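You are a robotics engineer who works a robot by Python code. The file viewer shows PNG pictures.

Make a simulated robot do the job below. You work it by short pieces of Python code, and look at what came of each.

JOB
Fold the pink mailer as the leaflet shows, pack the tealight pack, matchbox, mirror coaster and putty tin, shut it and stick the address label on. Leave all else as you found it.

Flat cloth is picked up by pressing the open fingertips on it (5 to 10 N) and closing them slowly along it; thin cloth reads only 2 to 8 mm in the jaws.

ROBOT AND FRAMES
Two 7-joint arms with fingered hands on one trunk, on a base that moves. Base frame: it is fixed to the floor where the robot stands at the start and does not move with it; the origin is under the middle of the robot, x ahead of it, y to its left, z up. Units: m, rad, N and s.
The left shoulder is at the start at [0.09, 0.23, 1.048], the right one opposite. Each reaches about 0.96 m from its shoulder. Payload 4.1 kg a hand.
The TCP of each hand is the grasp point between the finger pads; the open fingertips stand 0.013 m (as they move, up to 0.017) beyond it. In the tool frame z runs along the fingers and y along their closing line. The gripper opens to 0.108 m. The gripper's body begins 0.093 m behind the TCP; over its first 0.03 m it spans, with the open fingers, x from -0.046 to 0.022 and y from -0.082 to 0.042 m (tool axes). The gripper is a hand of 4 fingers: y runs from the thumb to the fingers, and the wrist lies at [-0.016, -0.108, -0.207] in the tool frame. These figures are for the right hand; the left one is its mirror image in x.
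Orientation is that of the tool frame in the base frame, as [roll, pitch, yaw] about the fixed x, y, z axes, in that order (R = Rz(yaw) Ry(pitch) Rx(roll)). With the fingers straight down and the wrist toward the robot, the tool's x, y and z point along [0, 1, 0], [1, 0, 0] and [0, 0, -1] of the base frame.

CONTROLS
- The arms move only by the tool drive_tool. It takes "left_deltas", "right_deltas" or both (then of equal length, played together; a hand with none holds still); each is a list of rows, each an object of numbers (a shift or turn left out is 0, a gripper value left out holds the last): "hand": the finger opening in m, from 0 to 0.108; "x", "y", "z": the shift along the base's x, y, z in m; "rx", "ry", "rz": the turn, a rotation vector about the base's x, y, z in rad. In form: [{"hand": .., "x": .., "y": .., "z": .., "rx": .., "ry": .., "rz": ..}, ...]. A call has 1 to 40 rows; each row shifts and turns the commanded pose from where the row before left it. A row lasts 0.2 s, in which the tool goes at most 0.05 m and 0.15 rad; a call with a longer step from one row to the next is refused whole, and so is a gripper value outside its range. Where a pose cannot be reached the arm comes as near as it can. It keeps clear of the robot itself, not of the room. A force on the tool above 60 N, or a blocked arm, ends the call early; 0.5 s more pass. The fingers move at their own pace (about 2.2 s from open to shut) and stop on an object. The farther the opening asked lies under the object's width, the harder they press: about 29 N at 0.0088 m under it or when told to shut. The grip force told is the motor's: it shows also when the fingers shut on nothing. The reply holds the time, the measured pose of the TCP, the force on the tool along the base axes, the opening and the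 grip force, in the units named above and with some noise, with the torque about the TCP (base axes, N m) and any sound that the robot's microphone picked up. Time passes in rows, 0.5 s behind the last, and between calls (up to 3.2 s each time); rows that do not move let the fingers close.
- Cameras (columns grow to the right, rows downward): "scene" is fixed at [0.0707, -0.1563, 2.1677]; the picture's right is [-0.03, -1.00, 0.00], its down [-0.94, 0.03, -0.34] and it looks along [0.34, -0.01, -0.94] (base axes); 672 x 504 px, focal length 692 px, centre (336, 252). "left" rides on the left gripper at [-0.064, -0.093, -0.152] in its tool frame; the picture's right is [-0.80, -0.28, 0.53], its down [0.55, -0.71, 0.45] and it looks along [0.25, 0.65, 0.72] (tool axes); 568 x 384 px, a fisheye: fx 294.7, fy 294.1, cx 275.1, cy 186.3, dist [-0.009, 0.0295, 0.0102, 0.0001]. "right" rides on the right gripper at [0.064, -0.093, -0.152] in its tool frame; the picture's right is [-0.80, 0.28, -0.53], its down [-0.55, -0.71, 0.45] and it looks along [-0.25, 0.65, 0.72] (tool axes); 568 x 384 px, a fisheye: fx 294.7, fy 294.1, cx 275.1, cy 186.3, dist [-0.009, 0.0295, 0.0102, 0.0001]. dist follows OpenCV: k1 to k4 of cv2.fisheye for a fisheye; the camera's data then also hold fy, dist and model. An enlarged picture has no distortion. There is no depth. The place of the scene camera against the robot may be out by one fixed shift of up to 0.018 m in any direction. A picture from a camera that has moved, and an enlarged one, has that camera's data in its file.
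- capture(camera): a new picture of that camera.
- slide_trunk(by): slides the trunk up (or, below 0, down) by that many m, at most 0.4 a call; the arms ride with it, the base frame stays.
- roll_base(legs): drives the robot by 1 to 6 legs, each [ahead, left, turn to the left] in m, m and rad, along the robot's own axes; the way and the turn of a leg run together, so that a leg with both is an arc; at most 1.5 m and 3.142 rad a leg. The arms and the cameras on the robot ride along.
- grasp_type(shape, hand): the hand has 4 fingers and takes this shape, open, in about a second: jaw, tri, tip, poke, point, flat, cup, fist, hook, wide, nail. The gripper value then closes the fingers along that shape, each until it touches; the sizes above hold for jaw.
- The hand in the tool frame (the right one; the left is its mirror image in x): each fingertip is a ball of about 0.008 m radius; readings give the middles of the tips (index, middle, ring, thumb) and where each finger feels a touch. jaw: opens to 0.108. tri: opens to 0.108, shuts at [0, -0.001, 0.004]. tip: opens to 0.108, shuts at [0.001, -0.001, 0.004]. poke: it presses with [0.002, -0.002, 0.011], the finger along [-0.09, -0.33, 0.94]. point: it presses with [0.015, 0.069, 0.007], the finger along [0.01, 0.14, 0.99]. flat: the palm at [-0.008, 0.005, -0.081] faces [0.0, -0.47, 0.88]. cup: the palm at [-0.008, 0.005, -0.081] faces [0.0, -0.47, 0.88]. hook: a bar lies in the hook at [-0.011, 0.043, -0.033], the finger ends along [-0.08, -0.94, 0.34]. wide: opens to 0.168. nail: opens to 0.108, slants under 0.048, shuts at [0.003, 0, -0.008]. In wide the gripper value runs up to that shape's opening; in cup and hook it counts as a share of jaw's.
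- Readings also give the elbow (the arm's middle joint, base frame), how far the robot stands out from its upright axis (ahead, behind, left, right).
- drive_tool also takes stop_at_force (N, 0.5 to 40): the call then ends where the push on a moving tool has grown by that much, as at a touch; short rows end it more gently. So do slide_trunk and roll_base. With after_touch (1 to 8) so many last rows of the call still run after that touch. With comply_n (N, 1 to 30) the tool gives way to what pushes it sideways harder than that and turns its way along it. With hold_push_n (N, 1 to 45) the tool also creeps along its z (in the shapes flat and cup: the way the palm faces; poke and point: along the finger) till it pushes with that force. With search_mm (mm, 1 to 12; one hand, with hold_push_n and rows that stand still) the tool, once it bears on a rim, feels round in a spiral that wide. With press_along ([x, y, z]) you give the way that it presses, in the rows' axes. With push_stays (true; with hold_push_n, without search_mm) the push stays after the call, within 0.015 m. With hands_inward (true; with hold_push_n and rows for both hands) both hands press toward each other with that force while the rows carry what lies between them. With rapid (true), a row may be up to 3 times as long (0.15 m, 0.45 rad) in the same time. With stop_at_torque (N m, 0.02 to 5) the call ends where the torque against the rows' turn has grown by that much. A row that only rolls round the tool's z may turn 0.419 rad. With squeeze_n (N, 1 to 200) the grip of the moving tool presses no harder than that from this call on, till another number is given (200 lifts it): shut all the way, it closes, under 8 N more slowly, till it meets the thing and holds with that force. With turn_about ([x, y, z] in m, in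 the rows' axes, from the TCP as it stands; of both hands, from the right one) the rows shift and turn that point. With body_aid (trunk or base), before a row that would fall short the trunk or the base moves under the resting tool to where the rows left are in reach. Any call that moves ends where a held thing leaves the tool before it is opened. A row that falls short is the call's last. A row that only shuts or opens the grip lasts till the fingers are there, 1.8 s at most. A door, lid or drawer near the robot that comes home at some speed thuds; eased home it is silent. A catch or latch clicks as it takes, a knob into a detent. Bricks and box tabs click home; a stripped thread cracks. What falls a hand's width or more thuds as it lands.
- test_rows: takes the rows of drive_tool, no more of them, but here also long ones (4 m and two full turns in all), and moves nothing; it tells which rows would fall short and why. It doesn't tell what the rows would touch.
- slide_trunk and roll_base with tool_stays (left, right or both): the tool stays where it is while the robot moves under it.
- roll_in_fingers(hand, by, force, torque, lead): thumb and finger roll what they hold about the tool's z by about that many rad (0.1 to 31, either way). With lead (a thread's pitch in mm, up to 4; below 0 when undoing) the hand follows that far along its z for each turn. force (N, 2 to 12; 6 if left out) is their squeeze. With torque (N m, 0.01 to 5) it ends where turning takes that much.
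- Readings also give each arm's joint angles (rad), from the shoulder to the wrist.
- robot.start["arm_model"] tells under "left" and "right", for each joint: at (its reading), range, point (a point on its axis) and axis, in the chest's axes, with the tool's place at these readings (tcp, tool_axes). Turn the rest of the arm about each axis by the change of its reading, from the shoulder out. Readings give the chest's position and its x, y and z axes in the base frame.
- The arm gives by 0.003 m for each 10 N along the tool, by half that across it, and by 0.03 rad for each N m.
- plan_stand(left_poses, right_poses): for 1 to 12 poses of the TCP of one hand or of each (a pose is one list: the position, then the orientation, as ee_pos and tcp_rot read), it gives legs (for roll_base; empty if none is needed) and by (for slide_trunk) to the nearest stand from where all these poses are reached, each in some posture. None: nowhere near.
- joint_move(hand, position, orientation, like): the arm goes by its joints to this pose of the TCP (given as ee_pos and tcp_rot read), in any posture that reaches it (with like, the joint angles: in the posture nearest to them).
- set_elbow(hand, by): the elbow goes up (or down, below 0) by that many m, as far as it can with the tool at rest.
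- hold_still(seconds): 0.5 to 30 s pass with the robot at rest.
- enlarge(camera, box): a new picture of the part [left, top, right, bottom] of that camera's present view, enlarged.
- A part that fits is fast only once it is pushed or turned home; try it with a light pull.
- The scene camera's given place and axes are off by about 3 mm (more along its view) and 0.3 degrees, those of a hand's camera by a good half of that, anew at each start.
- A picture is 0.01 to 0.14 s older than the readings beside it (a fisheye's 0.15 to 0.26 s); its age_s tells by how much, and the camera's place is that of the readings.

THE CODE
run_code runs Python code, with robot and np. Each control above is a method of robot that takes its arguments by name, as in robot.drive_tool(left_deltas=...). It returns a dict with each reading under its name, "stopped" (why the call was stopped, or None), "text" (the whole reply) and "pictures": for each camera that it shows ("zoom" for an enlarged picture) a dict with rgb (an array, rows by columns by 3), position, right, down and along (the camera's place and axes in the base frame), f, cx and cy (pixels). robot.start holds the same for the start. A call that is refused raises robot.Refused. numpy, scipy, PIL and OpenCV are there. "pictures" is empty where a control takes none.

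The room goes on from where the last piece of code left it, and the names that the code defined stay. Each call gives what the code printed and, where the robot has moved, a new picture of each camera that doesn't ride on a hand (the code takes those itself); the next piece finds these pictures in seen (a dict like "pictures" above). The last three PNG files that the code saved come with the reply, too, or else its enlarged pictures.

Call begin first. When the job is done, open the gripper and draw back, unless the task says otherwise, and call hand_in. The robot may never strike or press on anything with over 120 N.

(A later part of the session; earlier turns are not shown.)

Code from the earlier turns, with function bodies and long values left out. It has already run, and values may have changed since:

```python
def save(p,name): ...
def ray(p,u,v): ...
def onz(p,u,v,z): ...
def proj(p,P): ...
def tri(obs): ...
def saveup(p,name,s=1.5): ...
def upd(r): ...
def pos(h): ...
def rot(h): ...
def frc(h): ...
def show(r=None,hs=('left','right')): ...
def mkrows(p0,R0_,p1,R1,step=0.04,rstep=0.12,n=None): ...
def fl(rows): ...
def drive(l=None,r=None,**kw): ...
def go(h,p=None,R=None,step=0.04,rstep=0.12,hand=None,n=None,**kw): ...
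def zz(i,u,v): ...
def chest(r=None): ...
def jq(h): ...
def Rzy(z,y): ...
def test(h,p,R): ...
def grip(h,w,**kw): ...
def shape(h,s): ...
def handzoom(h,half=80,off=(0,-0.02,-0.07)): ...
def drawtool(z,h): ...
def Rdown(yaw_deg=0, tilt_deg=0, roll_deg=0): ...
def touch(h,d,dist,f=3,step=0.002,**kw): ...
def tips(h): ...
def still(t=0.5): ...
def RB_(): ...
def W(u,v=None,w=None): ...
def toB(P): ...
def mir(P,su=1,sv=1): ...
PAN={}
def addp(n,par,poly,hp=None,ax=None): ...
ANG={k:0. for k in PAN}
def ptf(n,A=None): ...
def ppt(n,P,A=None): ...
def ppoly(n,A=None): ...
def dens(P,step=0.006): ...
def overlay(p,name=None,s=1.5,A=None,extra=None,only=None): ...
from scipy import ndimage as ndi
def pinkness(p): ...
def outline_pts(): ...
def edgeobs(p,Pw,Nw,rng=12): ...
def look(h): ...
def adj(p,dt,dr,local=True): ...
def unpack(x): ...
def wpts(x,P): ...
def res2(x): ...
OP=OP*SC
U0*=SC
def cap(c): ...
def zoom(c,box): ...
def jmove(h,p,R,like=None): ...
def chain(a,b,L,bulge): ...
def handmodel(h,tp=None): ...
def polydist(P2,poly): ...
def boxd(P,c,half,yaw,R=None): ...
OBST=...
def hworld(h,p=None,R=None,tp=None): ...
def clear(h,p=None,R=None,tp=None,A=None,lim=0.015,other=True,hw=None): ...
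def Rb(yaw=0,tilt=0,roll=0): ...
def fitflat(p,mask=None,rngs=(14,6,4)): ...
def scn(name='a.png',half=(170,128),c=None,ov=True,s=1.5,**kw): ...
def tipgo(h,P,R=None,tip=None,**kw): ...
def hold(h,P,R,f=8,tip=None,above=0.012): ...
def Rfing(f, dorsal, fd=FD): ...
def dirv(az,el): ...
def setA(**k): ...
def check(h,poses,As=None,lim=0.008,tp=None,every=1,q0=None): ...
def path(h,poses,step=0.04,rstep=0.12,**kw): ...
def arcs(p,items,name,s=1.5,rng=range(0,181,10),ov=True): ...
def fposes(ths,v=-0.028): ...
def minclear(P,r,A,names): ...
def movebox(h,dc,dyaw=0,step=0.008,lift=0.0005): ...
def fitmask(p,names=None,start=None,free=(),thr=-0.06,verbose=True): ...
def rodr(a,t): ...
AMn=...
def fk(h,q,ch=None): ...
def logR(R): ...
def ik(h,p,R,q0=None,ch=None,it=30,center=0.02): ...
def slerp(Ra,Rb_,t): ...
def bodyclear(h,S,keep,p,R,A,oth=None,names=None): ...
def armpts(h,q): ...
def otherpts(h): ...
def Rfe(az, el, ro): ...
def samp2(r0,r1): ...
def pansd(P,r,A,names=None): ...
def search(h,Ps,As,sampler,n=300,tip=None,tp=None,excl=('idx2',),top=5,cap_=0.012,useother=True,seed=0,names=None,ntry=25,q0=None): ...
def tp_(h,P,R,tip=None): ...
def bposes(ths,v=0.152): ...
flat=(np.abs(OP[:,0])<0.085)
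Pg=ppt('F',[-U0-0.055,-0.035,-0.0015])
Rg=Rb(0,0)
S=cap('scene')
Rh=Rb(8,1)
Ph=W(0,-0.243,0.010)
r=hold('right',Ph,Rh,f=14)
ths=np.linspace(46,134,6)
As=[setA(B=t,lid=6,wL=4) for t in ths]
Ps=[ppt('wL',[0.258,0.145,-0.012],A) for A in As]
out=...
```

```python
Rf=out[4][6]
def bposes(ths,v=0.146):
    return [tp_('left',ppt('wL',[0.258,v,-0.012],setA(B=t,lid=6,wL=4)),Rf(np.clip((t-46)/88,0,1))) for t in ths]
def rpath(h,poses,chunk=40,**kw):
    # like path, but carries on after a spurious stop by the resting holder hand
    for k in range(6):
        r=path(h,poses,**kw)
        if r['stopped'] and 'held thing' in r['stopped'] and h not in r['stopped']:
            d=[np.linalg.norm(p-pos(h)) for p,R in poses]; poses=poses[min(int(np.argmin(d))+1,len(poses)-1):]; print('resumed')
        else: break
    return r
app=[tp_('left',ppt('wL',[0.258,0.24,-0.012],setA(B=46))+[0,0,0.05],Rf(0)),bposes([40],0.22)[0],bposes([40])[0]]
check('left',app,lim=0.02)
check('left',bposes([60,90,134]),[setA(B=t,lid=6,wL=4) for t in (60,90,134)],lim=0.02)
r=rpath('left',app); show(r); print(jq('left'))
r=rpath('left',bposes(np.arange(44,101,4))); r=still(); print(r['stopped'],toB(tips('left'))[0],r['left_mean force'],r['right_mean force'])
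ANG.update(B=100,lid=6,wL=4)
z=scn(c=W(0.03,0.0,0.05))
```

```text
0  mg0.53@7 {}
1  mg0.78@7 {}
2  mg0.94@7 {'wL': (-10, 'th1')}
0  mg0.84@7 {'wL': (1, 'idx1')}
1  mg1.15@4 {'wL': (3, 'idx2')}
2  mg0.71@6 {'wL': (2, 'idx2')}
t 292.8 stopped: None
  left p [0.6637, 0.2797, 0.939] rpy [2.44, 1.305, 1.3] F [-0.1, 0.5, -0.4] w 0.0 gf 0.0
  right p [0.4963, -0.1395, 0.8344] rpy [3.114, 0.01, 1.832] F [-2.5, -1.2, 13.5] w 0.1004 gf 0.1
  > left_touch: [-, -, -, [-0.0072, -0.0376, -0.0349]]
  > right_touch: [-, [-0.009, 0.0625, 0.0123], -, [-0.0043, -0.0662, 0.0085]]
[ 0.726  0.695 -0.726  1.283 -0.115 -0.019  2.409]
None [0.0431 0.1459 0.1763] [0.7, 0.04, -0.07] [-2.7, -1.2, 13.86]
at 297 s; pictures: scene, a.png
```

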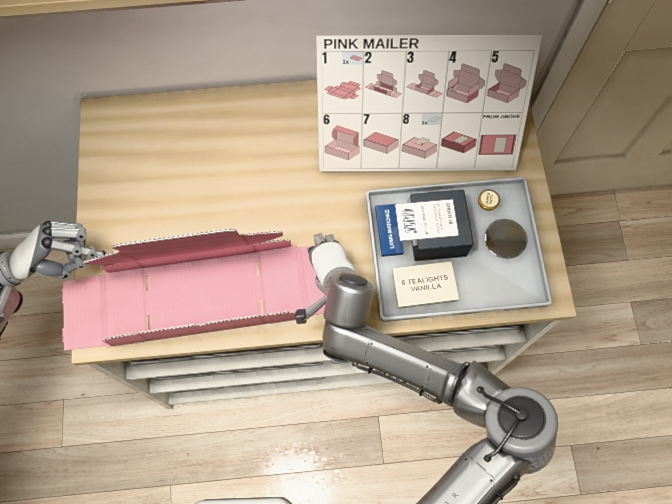

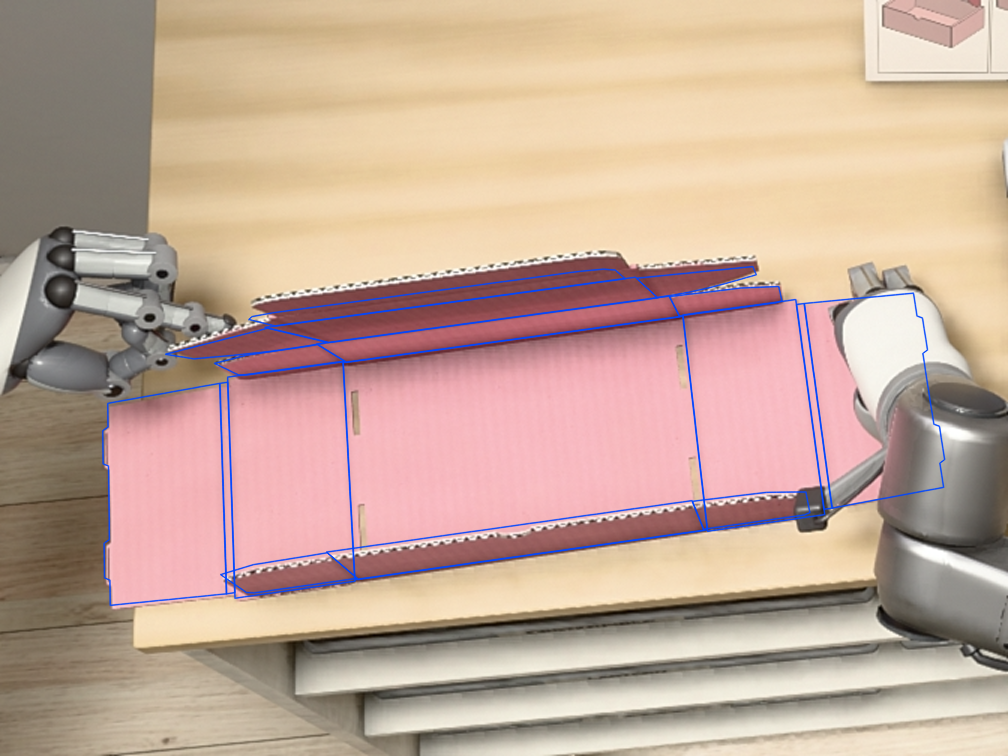

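```python
r=rpath('left',bposes(np.arange(104,135,3))); r=still(1.5); print(r['stopped'],toB(tips('left'))[0],r['left_mean force'],r['right_mean force'])
ANG.update(B=132,lid=6,wL=4)
itB=[('B','B',PAN['B']['poly'][1]),('B','B',PAN['B']['poly'][2]),('B','eBR',PAN['eBR']['poly'][3])]
arcs(cap('right'),itB,'b.png')
r=rpath('left',bposes(np.arange(128,79,-6))); r=still(2)
r=go('left',pos('left')+RB_()@np.array([0.0,0.08,0.0])); r=still(1)
ANG.update(B=95,lid=0,wL=0)
z=scn(c=W(0.03,0.0,0.05)); arcs(cap('right'),itB,'c.png')
```

```text
None [-0.0482  0.1485  0.1278] [1.1, 0.23, 0.89] [-2.12, -0.91, 14.03]
at 309 s; pictures: scene, b.png, a.png, c.png
```

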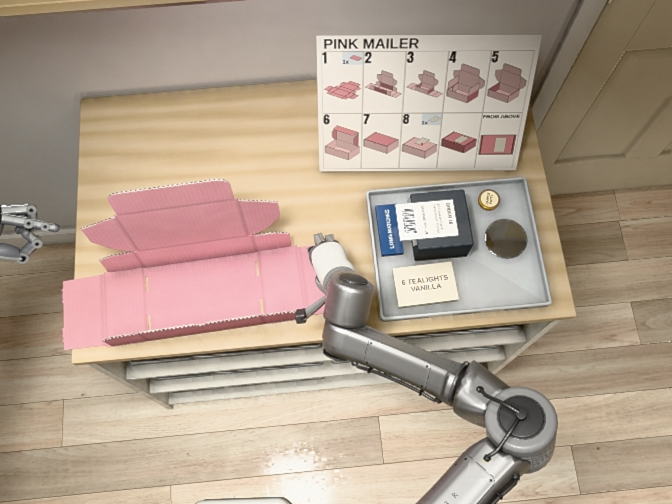

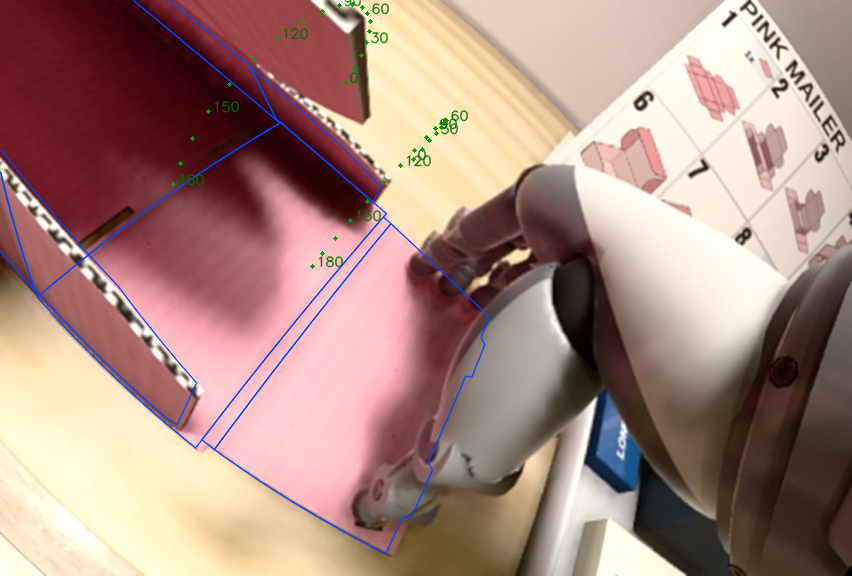

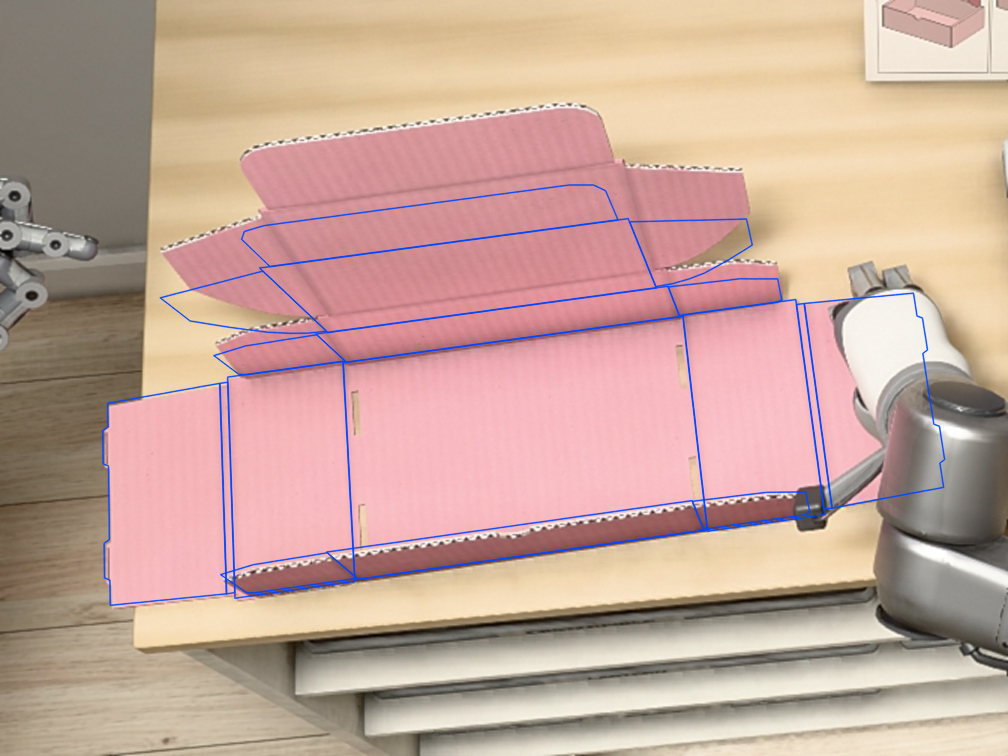

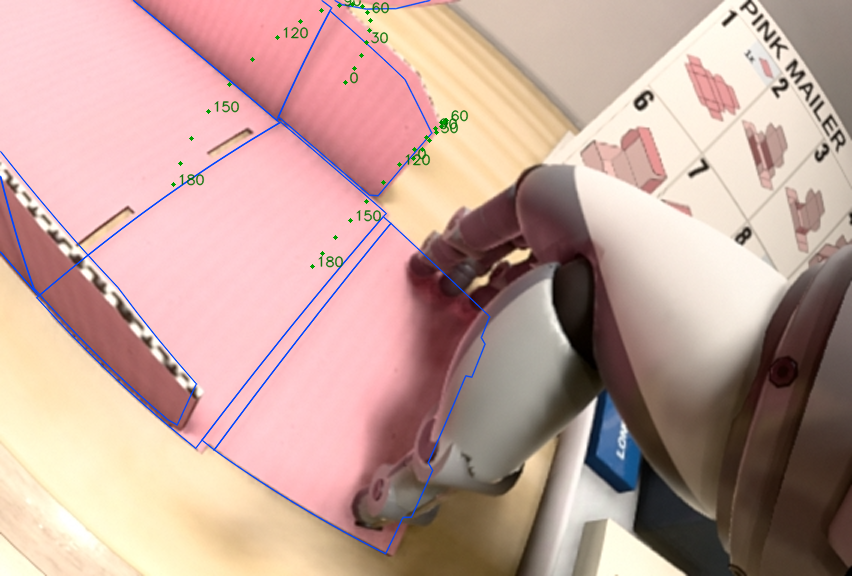

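```python
ANG.update(B=83,F=88)
def bposes(ths,v=0.146):
    return [tp_('left',ppt('wL',[0.258,v,-0.012],setA(B=t,lid=6,wL=4)),Rf(np.clip((t-46)/88,0,1.15))) for t in ths]
print(clear('right',A=setA(B=146,lid=6),lim=0.02))
check('left',bposes([72,120,146]),[setA(B=83)]+[setA(B=t,lid=6,wL=4) for t in (120,146)],lim=0.02)
r=rpath('left',[bposes([72],0.22)[0]]+bposes([72]))
r=rpath('left',bposes(np.r_[np.arange(80,131,5),134,138,142,145])); r=still(4); print(r['stopped'],toB(tips('left'))[0],r['left_mean force'],r['right_mean force'])
ANG.update(B=143,lid=6,wL=4); arcs(cap('right'),itB,'b.png')
r=rpath('left',bposes(np.arange(140,83,-6))); r=still(1)
r=go('left',pos('left')+RB_()@np.array([0.0,0.08,0.0])); r=still(3)
ANG.update(B=95,lid=0,wL=0)
z=scn(c=W(0.03,0.0,0.05)); arcs(cap('right'),itB,'c.png')
```

```text
{'table': (2, 'th2'), 'sR': (19, 'idx2'), 'iR': (0, 'th2')}
0  mg0.88@7 {'wL': (-2, 'th1')}
1  mg0.84@6 {'wL': (2, 'idx2')}
2  mg0.58@6 {'eFL': (19, 'idx2'), 'wL': (2, 'idx2')}
None [-0.0701  0.1499  0.1013] [0.7, 0.52, 1.24] [-1.14, -0.34, 14.06]
at 327 s; pictures: scene, b.png, a.png, c.png
```

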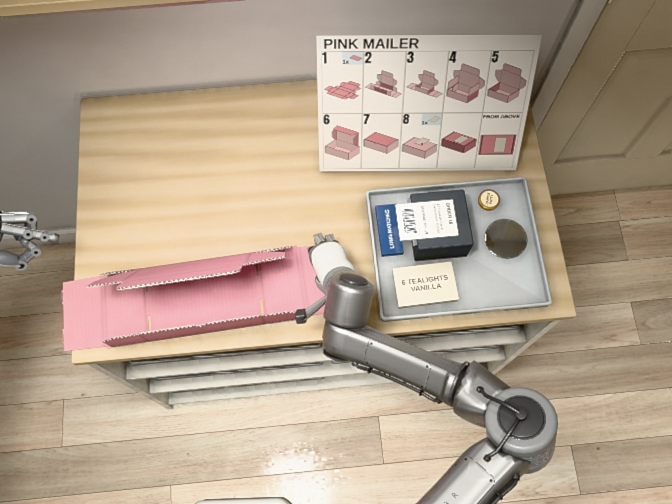

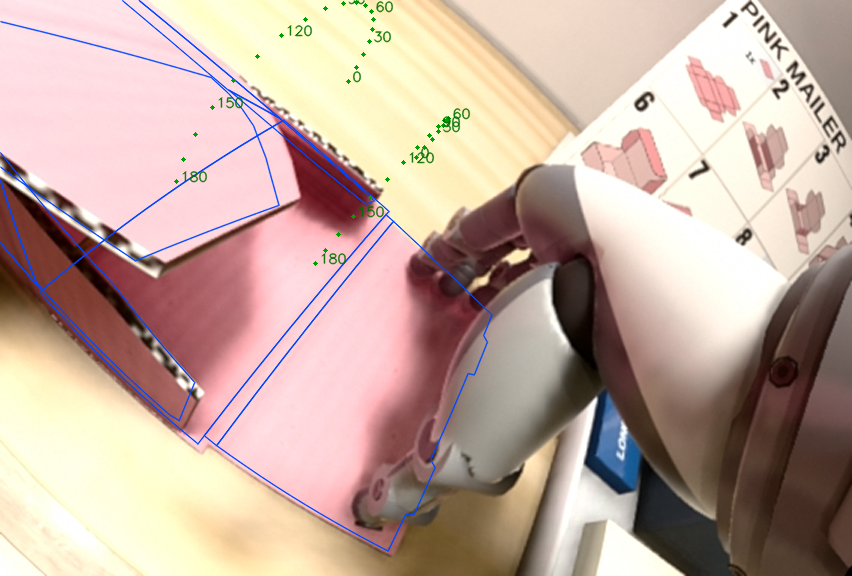

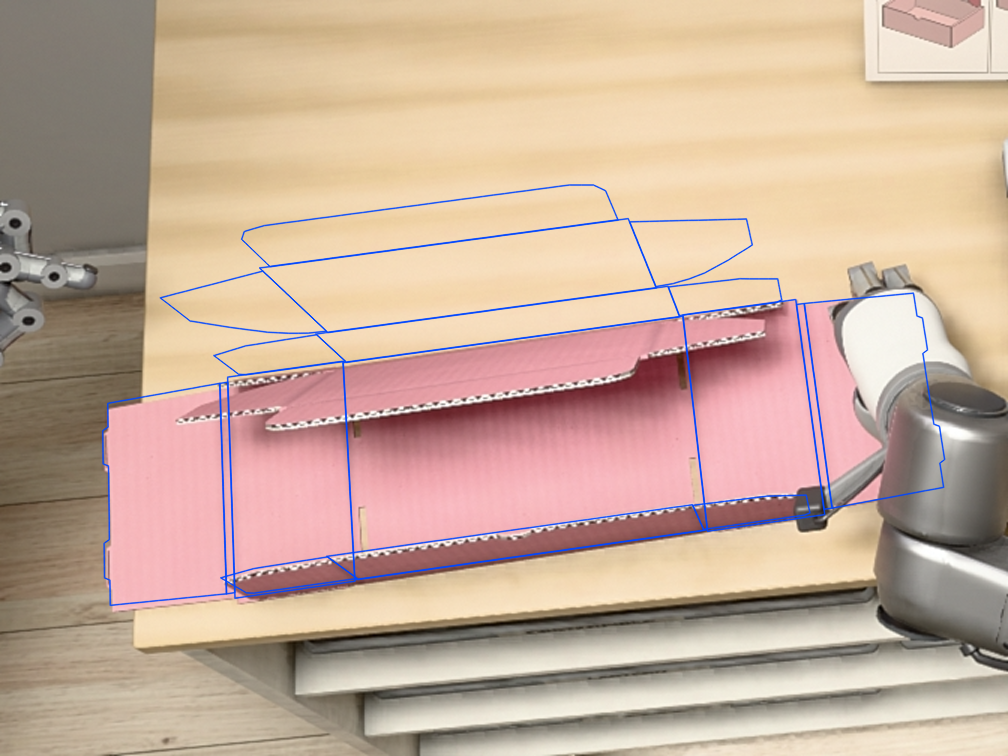

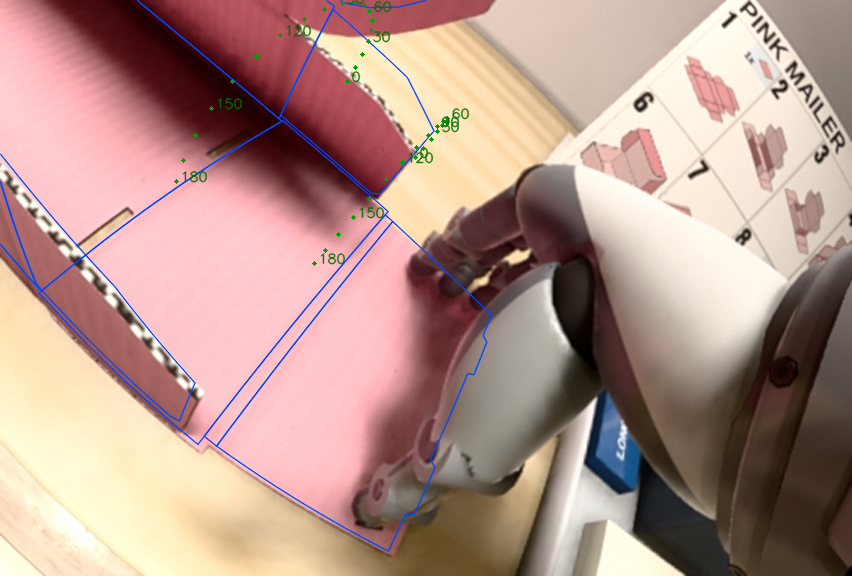

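```python
r=still(25)
fitflat(cap('scene'),flat&(np.abs(OP[:,1])>0.2),rngs=(6,4))
ANG.update(B=108)
z=scn(c=W(0.03,0.0,0.05)); arcs(cap('right'),itB,'c.png')
```

```text
fit [0.4682 0.1048 0.1256] 62 0.21925073540681972
at 352 s; pictures: scene, a.png, c.png
```

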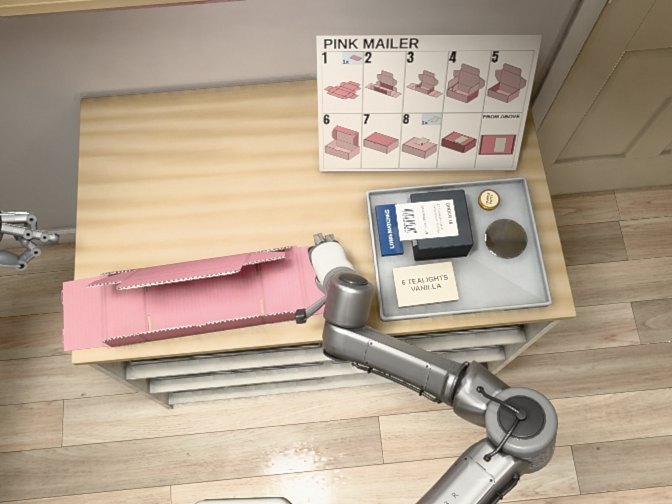

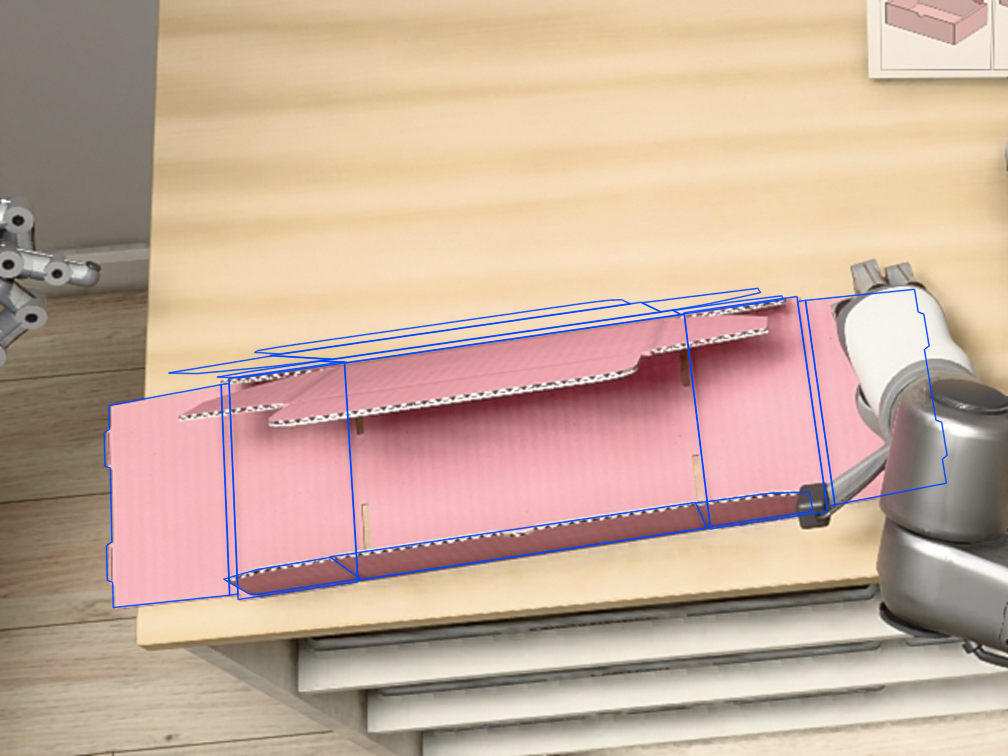

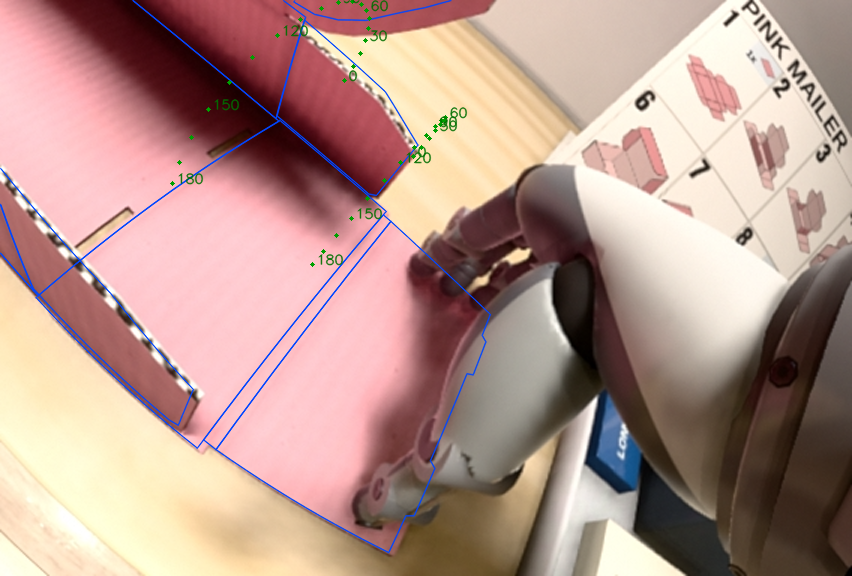

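```python
ANG.update(B=112,lid=7)
ths=np.linspace(118,62,5); As=[setA(B=min(t,112),lid=7 if t>110 else -3) for t in ths]; Ps=[ppt('wL',[0.25,0.14,0.010],setA(B=t,lid=7 if t>110 else -3)) for t in ths]
out=search('left',Ps,As,samp2([(-70,-10),(-10,30),(-120,30)],[(-60,-10),(-40,10),(-120,30)]),n=300,ntry=30,top=3,cap_=0.004)
Rf=out[0][6]
def bposes(ths,v=0.14,off=0.010):
    return [tp_('left',ppt('wL',[0.25,v,off],setA(B=t,lid=np.interp(t,[90,112],[-3,7]))),Rf(np.clip((118-t)/56,0,1.2))) for t in ths]
app=[tp_('left',W(0.0,0.30,0.22),Rf(0)),bposes([122],0.24)[0],bposes([122])[0]]
def checkpath(h,poses,A=None,n=4,tp=None,lim=0.01):
    # clearance along straight joins, starting from the present pose
    p0,R0_=pos(h),rot(h); q=jq(h); rg=AMn[h][5]; oth=otherpts(h); worst={}; mg=9; bad=[]; am=1
    for j,(p,R) in enumerate(poses):
        k=max(1,int(max(np.linalg.norm(p-p0)/0.02,np.linalg.norm(logR(R@R0_.T))/0.15)))
        for t in np.arange(1,k+1)/k:
            pi,Ri=p0+(p-p0)*t,slerp(R0_,R,t); Aj=A[j] if isinstance(A,list) else A
            for kk,v in clear(h,pi,Ri,tp,Aj,lim).items():
                if kk not in worst or v[0]<worst[kk][0]: worst[kk]=v+(j,)
            q,ep,er=ik(h,pi,Ri,q); mg=min(mg,np.minimum(q-rg[:,0],rg[:,1]-q).min())
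            if ep>0.003 or er>0.03: bad.append(j)
            Pa,ra=armpts(h,q); am=min(am,min((f(Pa)-ra).min() for f in OBST.values()),pansd(Pa,ra,Aj),(np.linalg.norm(Pa[:,None]-oth[0],axis=2)-ra[:,None]-oth[1]).min())
        p0,R0_=p,R
    print('path',h,worst,'margin %.2f arm %.3f'%(mg,am),'IK fails at' if bad else '',sorted(set(bad)) if bad else '')
    return (not bad) and all(v[0]>0 for v in worst.values()) and am>0.01
ok=checkpath('left',app)
if ok:
    r=rpath('left',app); r=rpath('left',bposes(np.arange(116,71,-4))); r=still(1); print(toB(tips('left'))[0],r['left_mean force'])
    ANG.update(B=72,lid=-3); arcs(cap('right'),itB,'b.png')
    r=rpath('left',bposes(np.arange(76,121,4))); r=still(1.5)
    ANG.update(B=100,lid=3); z=scn(c=W(0.03,0.0,0.05)); arcs(cap('right'),itB,'c.png')
```

```text
clear 0.004 margin 0.33 arm 0.043 True [ -63.    3.  -94.  -54.    5. -111.] [ 0.03 -0.08 -0.34  2.18 -0.55 -0.74  2.02]
clear 0.004 margin 0.31 arm 0.051 True [ -57.    0. -100.  -59.  -34.  -27.] [ 0.09 -0.08 -0.4   2.2  -0.66 -1.    2.1 ]
clear 0.004 margin 0.28 arm 0.043 True [ -67.  -10.  -79.  -37.   -8. -105.] [ 0.06  0.13 -0.37  2.18 -0.5  -0.65  1.86]
path left {} margin 0.14 arm 0.142  
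[0.125  0.1383 0.166 ] [-0.37, -0.35, 0.0]
at 365 s; pictures: scene, b.png, a.png, c.png
```

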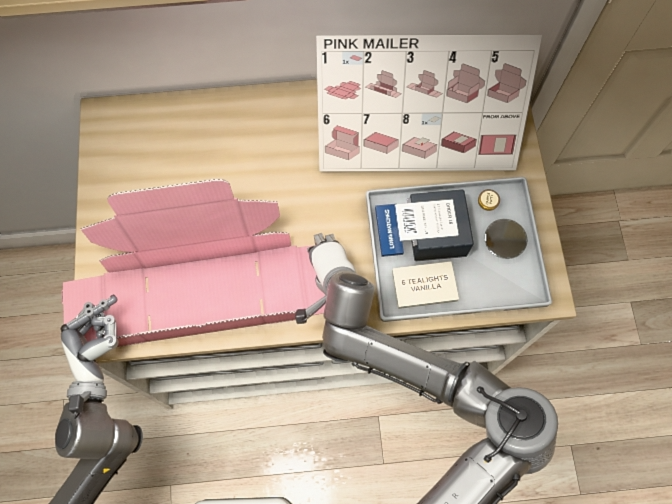

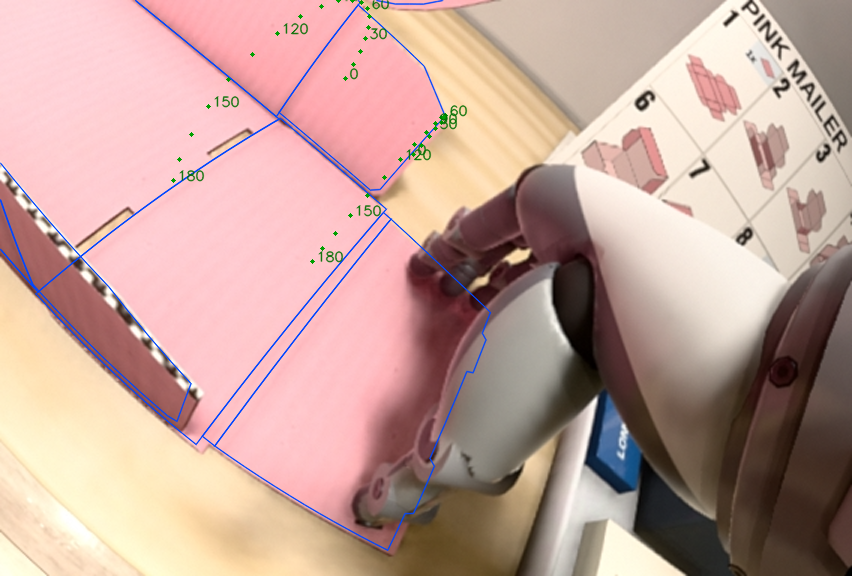

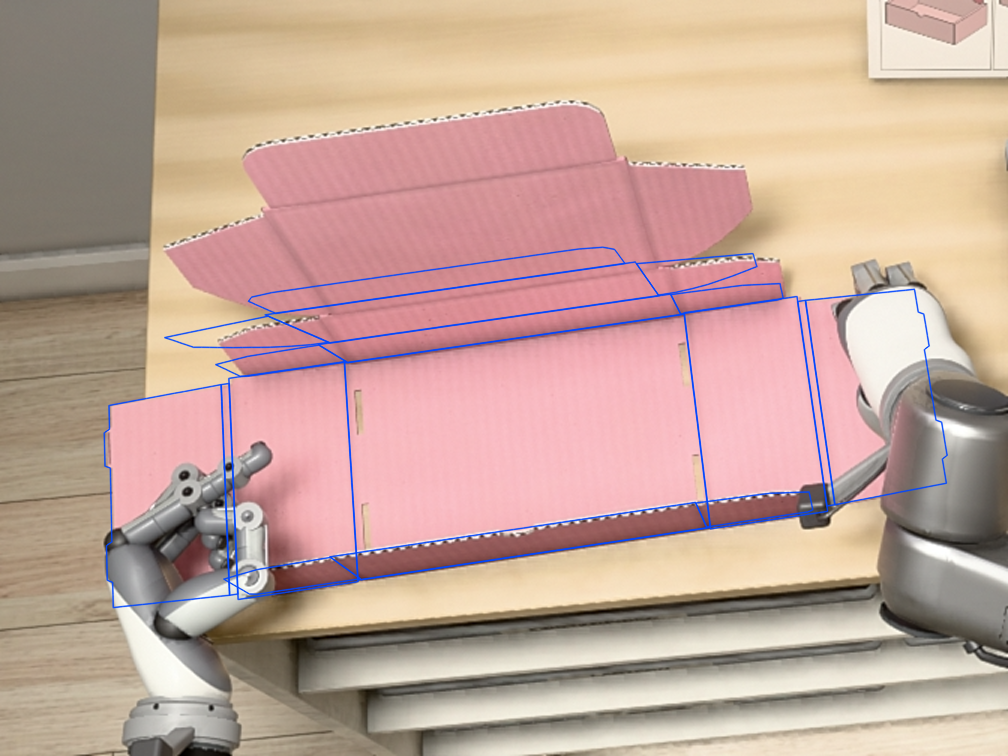

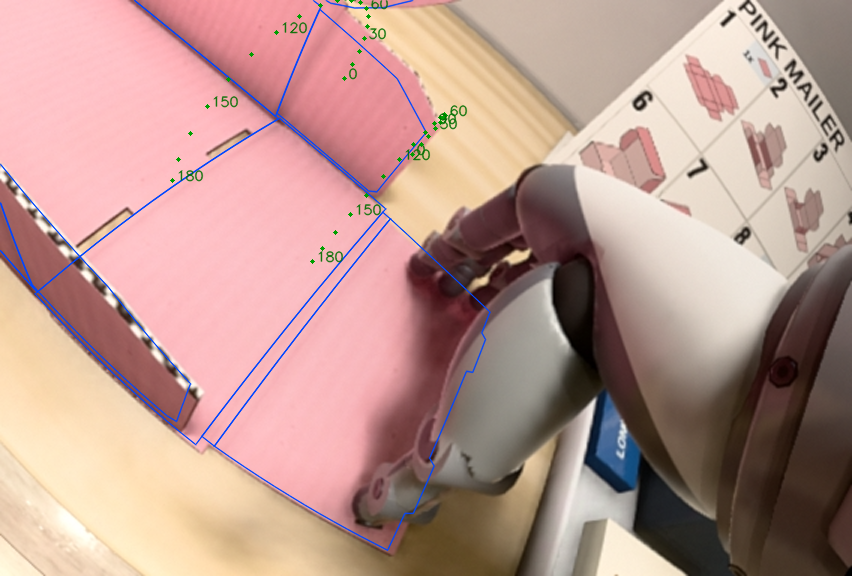

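```python
ANG.update(B=83,lid=-1)
Rs0,Rs1=Rfe(-100,-25,-55),Rfe(-96,-54,13)
def bposes(ths,v=0.146):
    return [tp_('left',ppt('wL',[0.258,v,-0.012],setA(B=t,lid=4,wL=3)),slerp(Rs0,Rs1,np.clip((t-70)/64,0,1.15))) for t in ths]
app=[tp_('left',W(-0.02,0.27,0.20),rot('left')),tp_('left',W(0.05,0.27,0.20),Rs0),bposes([72],0.24)[0],bposes([72])[0]]
ok=checkpath('left',app)
def measB():
    # lid/back lean from the tuck's top edge in the scene picture
    z=scn(name=None,c=W(0.03,0.0,0.05),s=1); a=np.asarray(z['rgb']).astype(float); pk=(pinkness(z)>-0.06)&(a[...,0]-a[...,1]>28)
    res_=[]
    for v in (-0.05,0,0.05):
        ts=np.arange(60,108,0.25); q=proj(z,np.array([ppt('T',[0.3757,v,0],setA(B=t,lid=0)) for t in ts])); m=ndi.map_coordinates(pk.astype(float),[q[:,1],q[:,0]],order=1)>0.5
        res_.append(ts[np.argmax(m)] if m.any() else 999)
    return np.median(res_)
print(measB())
if ok:
    r=rpath('left',app)
    for top in (105,118,128):
        r=rpath('left',bposes(np.r_[np.arange(78,top,5),top])); r=still(2); f=r['left_mean force']
        r=rpath('left',bposes(np.arange(top-3,73,-4))); r=still(1); m=measB(); print(top,f,m)
        if m>92: break
z=scn(c=W(0.03,0.0,0.05)); arcs(cap('right'),itB,'c.png')
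```

```text
path left {'wL': (3, 'th1', 3)} margin 0.12 arm 0.113  
86.0
105 [0.21, -0.03, 0.01] 103.5
at 377 s; pictures: scene, a.png, c.png
```

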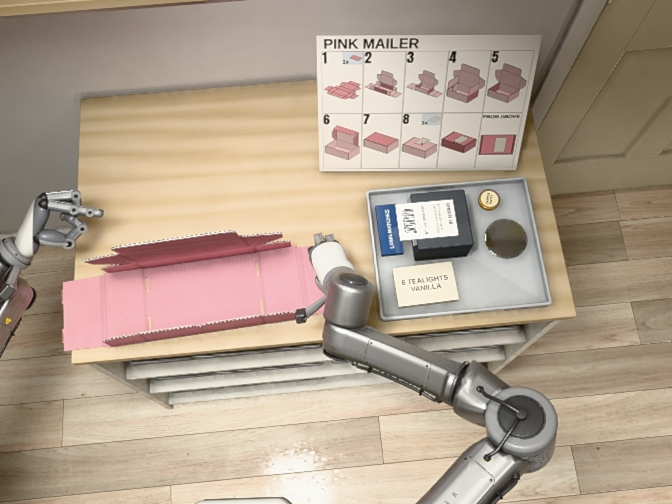

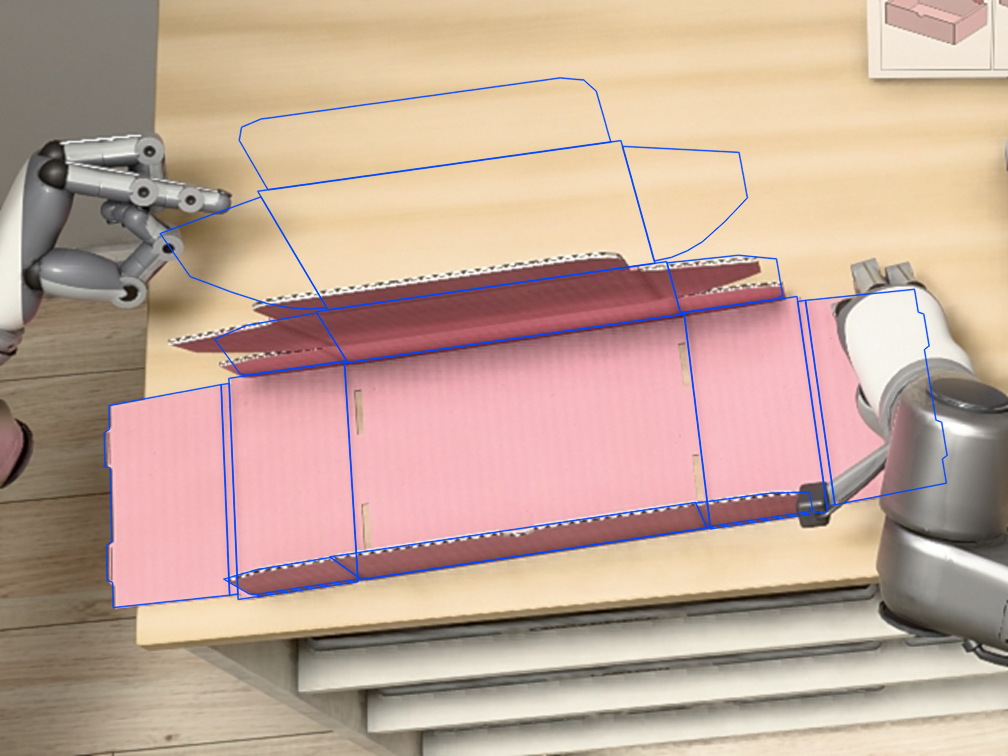

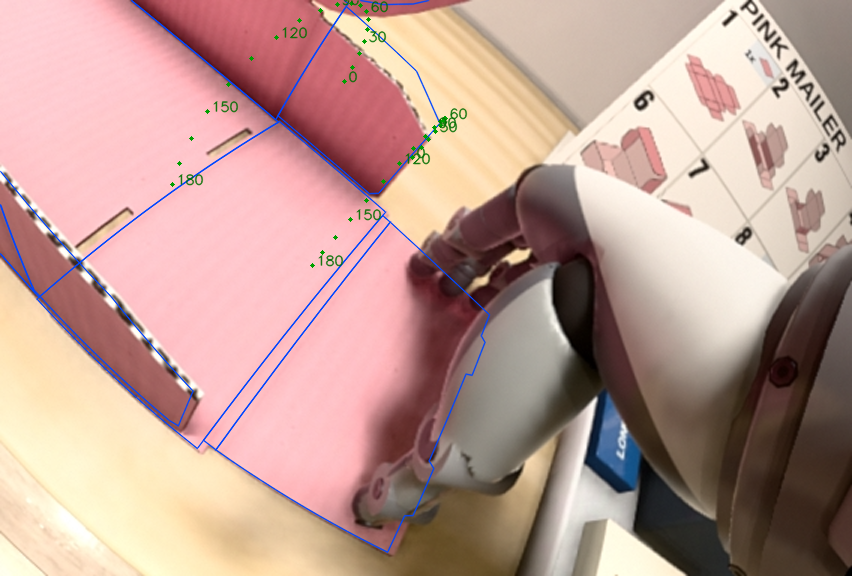

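```python
ANG.update(B=100,lid=4)
Rn=Rfe(-70,-25,-50)
def fposes(ths,v=0.14): return [tp_('left',ppt('wL',[0.25,v,0.010],setA(B=t,lid=0)),Rn) for t in ths]
app=[bposes([76],0.25)[0],fposes([114],0.25)[0],fposes([114])[0]]
if checkpath('left',app):
    r=rpath('left',app); r=rpath('left',fposes(np.arange(110,81,-4))); r=still(0.5); r=rpath('left',fposes([88,96,104])+fposes([104],0.27))
    m=measB(); print(m); ANG.update(B=m,lid=0)
r=go('right',pos('right')+[0,0,0.13],step=0.02)
fitflat(cap('scene'),flat&(np.abs(OP[:,1])>0.2),rngs=(6,4))
Rh=Rb(72,1); Ph=W(-0.012,-0.03,0.010)
ok=checkpath('right',[(W(-0.03,-0.17,0.15),Rh),(Ph+[0,0,0.13],Rh),(Ph+[0,0,0.008],Rh)],lim=0.02)
z=scn(c=W(0.03,0.0,0.05))
```

```text
path left {} margin 0.42 arm 0.098  
87.75
fit [0.468  0.1047 0.1251] 59 0.24900839130468413
path right {'table': (8, 'th2', 2), 'base': (6, 'th2', 2)} margin 0.48 arm 0.072
at 386 s; pictures: scene, a.png
```

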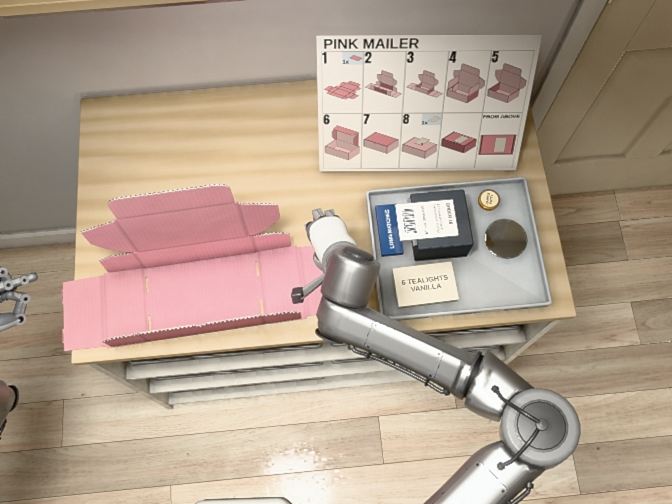

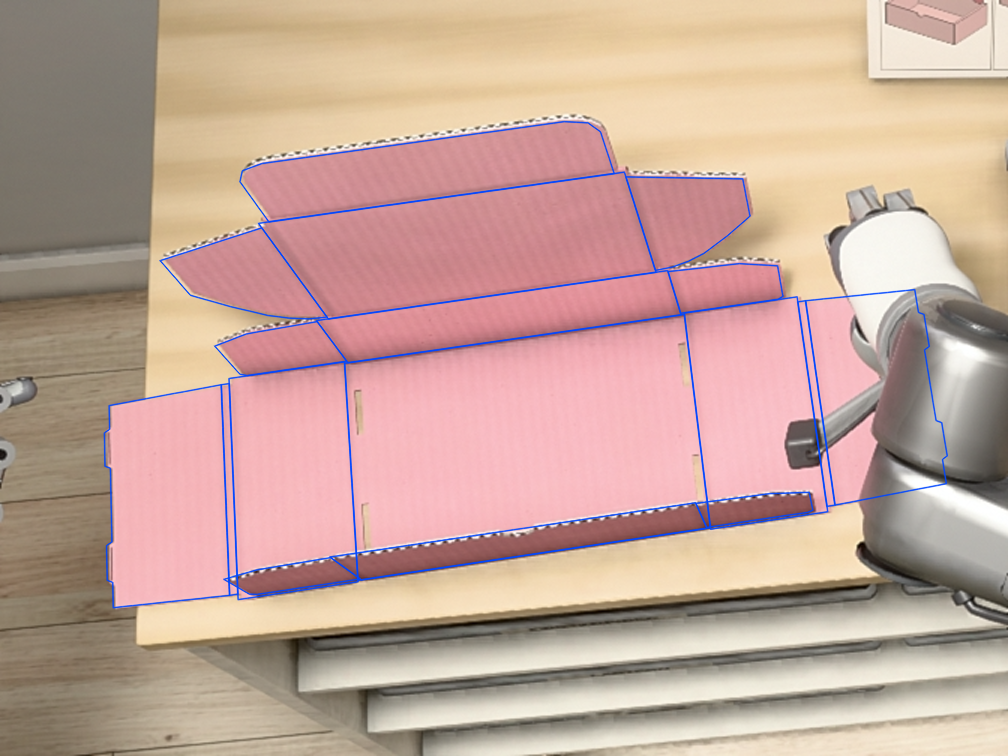

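```python
ANG.update(B=86,lid=1.5,F=88)
r=path('right',[(W(-0.03,-0.17,0.15),Rh),(Ph+[0,0,0.13],Rh)]); r=hold('right',Ph,Rh,f=14); print(toB(tips('right')),jq('right'))
def earP(n,a,rad=0.058,hgt=0.035,off=-0.012):
    su=-1 if n[1]=='F' else 1; sv=1 if n[2]=='L' else -1
    return ppt(n,[su*(U0+hgt),sv*(0.1155+rad),off],setA(**{n:a}))
ths=np.linspace(-8,128,7); As=[setA(eFL=max(t,0)) for t in ths]; Ps=[earP('eFL',t,hgt=0.04) for t in ths]
out=search('left',Ps,As,samp2([(-70,20),(-65,-20),(-120,60)],[(-130,-70),(-65,-20),(-120,60)]),n=600,ntry=50,top=5,cap_=0.006)
```

```text
t 395.5 stopped: None
  right p [0.4583, 0.0736, 0.8326] rpy [3.11, 0.008, 2.949] F [-1.0, -1.3, 14.2] w 0.1058 gf 0.0
  > right_touch: [-, [-0.0082, 0.0609, 0.0118], -, [-0.0067, -0.0603, 0.009]]
[[-0.0028  0.0303  0.0081]
 [ 0.0153  0.0238  0.0084]
 [ 0.0314  0.0182  0.0111]
 [-0.0255 -0.0881  0.0063]] [ 1.326  0.822 -1.395  1.782  1.607 -0.714 -0.223]
clear 0.006 margin 0.48 arm 0.053 True [ -48.  -35.  -27. -105.  -40.  -68.] [-0.27  0.11 -0.23  2.03 -0.78  0.17  1.26]
clear 0.006 margin 0.48 arm 0.060 True [ -30.  -42.    5. -125.  -55.  -46.] [-0.22  0.3  -0.25  2.04 -0.92  0.2   1.13]
clear 0.006 margin 0.38 arm 0.058 True [ -40.  -37.   38. -100.  -60.   27.] [ 0.01  0.59 -0.23  1.8  -0.8   0.79  0.97]
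clear 0.006 margin 0.71 arm 0.070 True [ -61.  -46.   12. -114.  -51.  -65.] [ 0.05  0.71 -0.34  1.79 -0.64  0.71  1.24]
clear 0.006 margin 0.44 arm 0.040 True [-14. -43.  36. -92. -47. -45.] [-0.12  0.61 -0.36  2.07 -1.04  0.11  1.12]
at 395 s; pictures: scene
```

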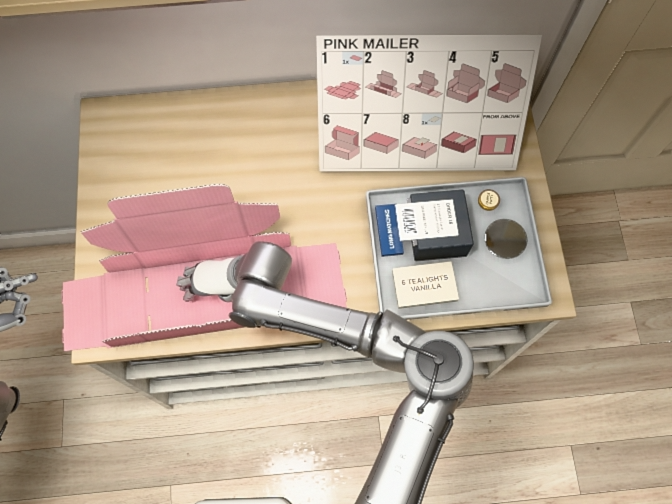

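```python
Rf=out[3][6]
def eposes(n,ths,h,**kw): return [tp_(h,earP(n,t,**kw),Rf(np.clip((t+8)/136,0,1.1))) for t in ths]
p0=eposes('eFL',[-15],'left',hgt=0.04)[0]
app=[(p0[0]+RB_()@np.array([-0.02,0.05,0.08]),p0[1]),p0]
if checkpath('left',app):
    r=rpath('left',app)
    for a,b in [(-8,24),(32,64)]:
        r=rpath('left',eposes('eFL',np.arange(a,b+1,8),'left',hgt=0.04)); r=still(); print(b,r['stopped'],toB(tips('left'))[0],r['left_mean force'])
    ANG['eFL']=64
    z=scn(c=W(0,0.08,0.04),half=(110,82)); overlay(cap('right'),'b.png'); overlay(cap('left'),'c.png')
```

```text
path left {} margin 0.53 arm 0.114  
24 None [-0.0646  0.1723  0.0407] [-1.4, 0.68, 0.25]
64 None [-0.0309  0.152   0.0414] [-0.66, 1.35, -0.57]
at 404 s; pictures: scene, a.png, b.png, c.png
```

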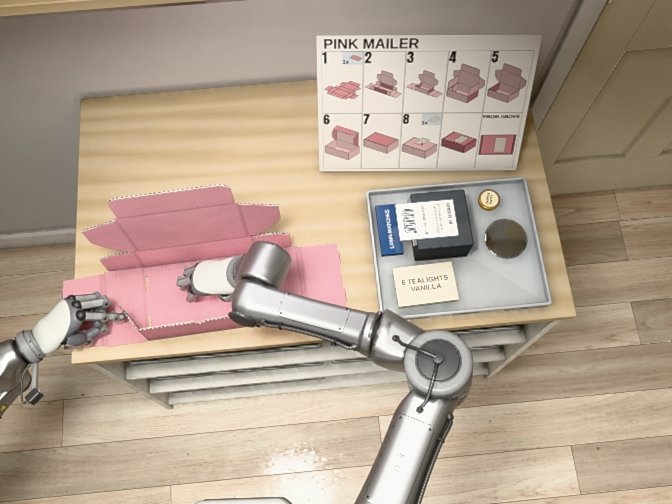

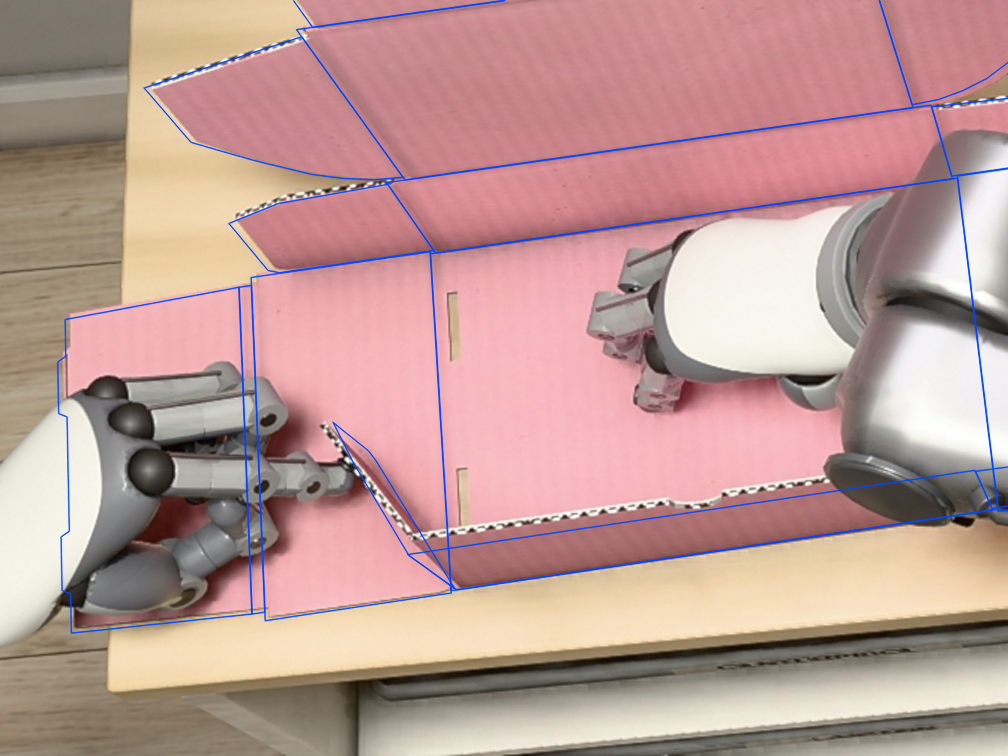

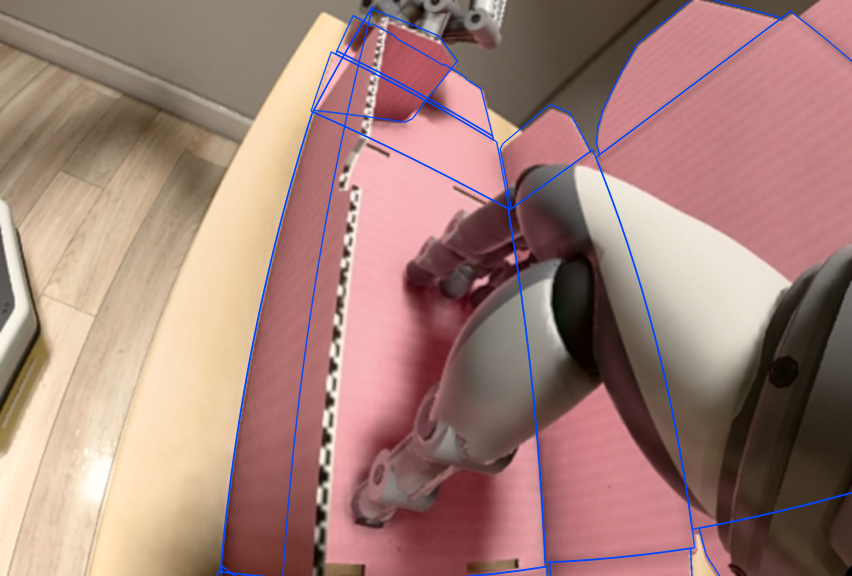

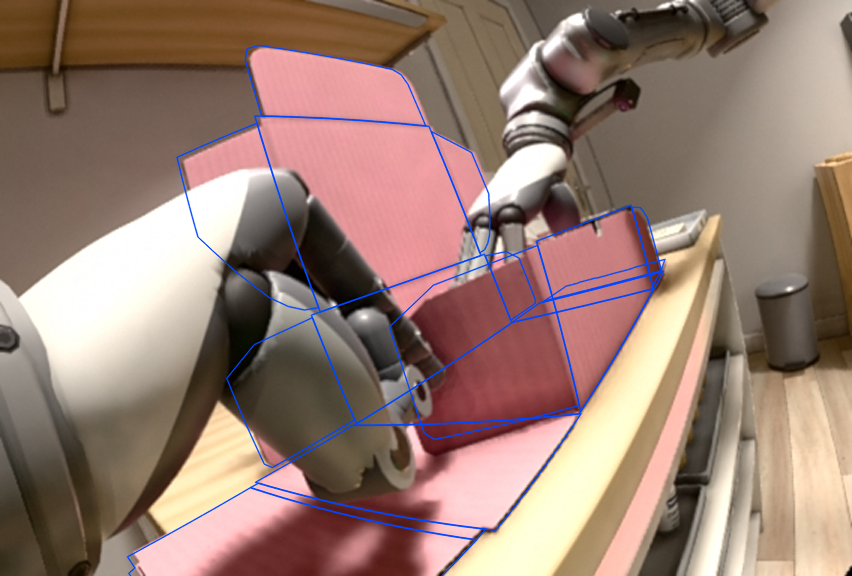

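```python
ANG['F']=92
for a,b in [(72,96),(104,128)]:
    r=rpath('left',eposes('eFL',np.arange(a,b+1,8),'left',hgt=0.04)); r=still(1.0); print(b,r['stopped'],toB(tips('left'))[0],r['left_mean force'])
def earitems(n): return [(n,n,PAN[n]['poly'][3])]
ANG['eFL']=124
arcs(scn(name=None,c=W(0,0.08,0.04),half=(90,68)),earitems('eFL'),'a.png')
r=rpath('left',eposes('eFL',np.arange(120,63,-8),'left',hgt=0.04)); r=still(1)
ANG['eFL']=90
arcs(scn(name=None,c=W(0,0.08,0.04),half=(90,68)),earitems('eFL'),'b.png')
```

```text
96 None [-0.0154  0.1202  0.0388] [-0.13, 0.73, -0.23]
128 None [-0.027   0.0939  0.0362] [0.53, 0.91, -0.06]
at 412 s; pictures: scene, a.png, b.png
```

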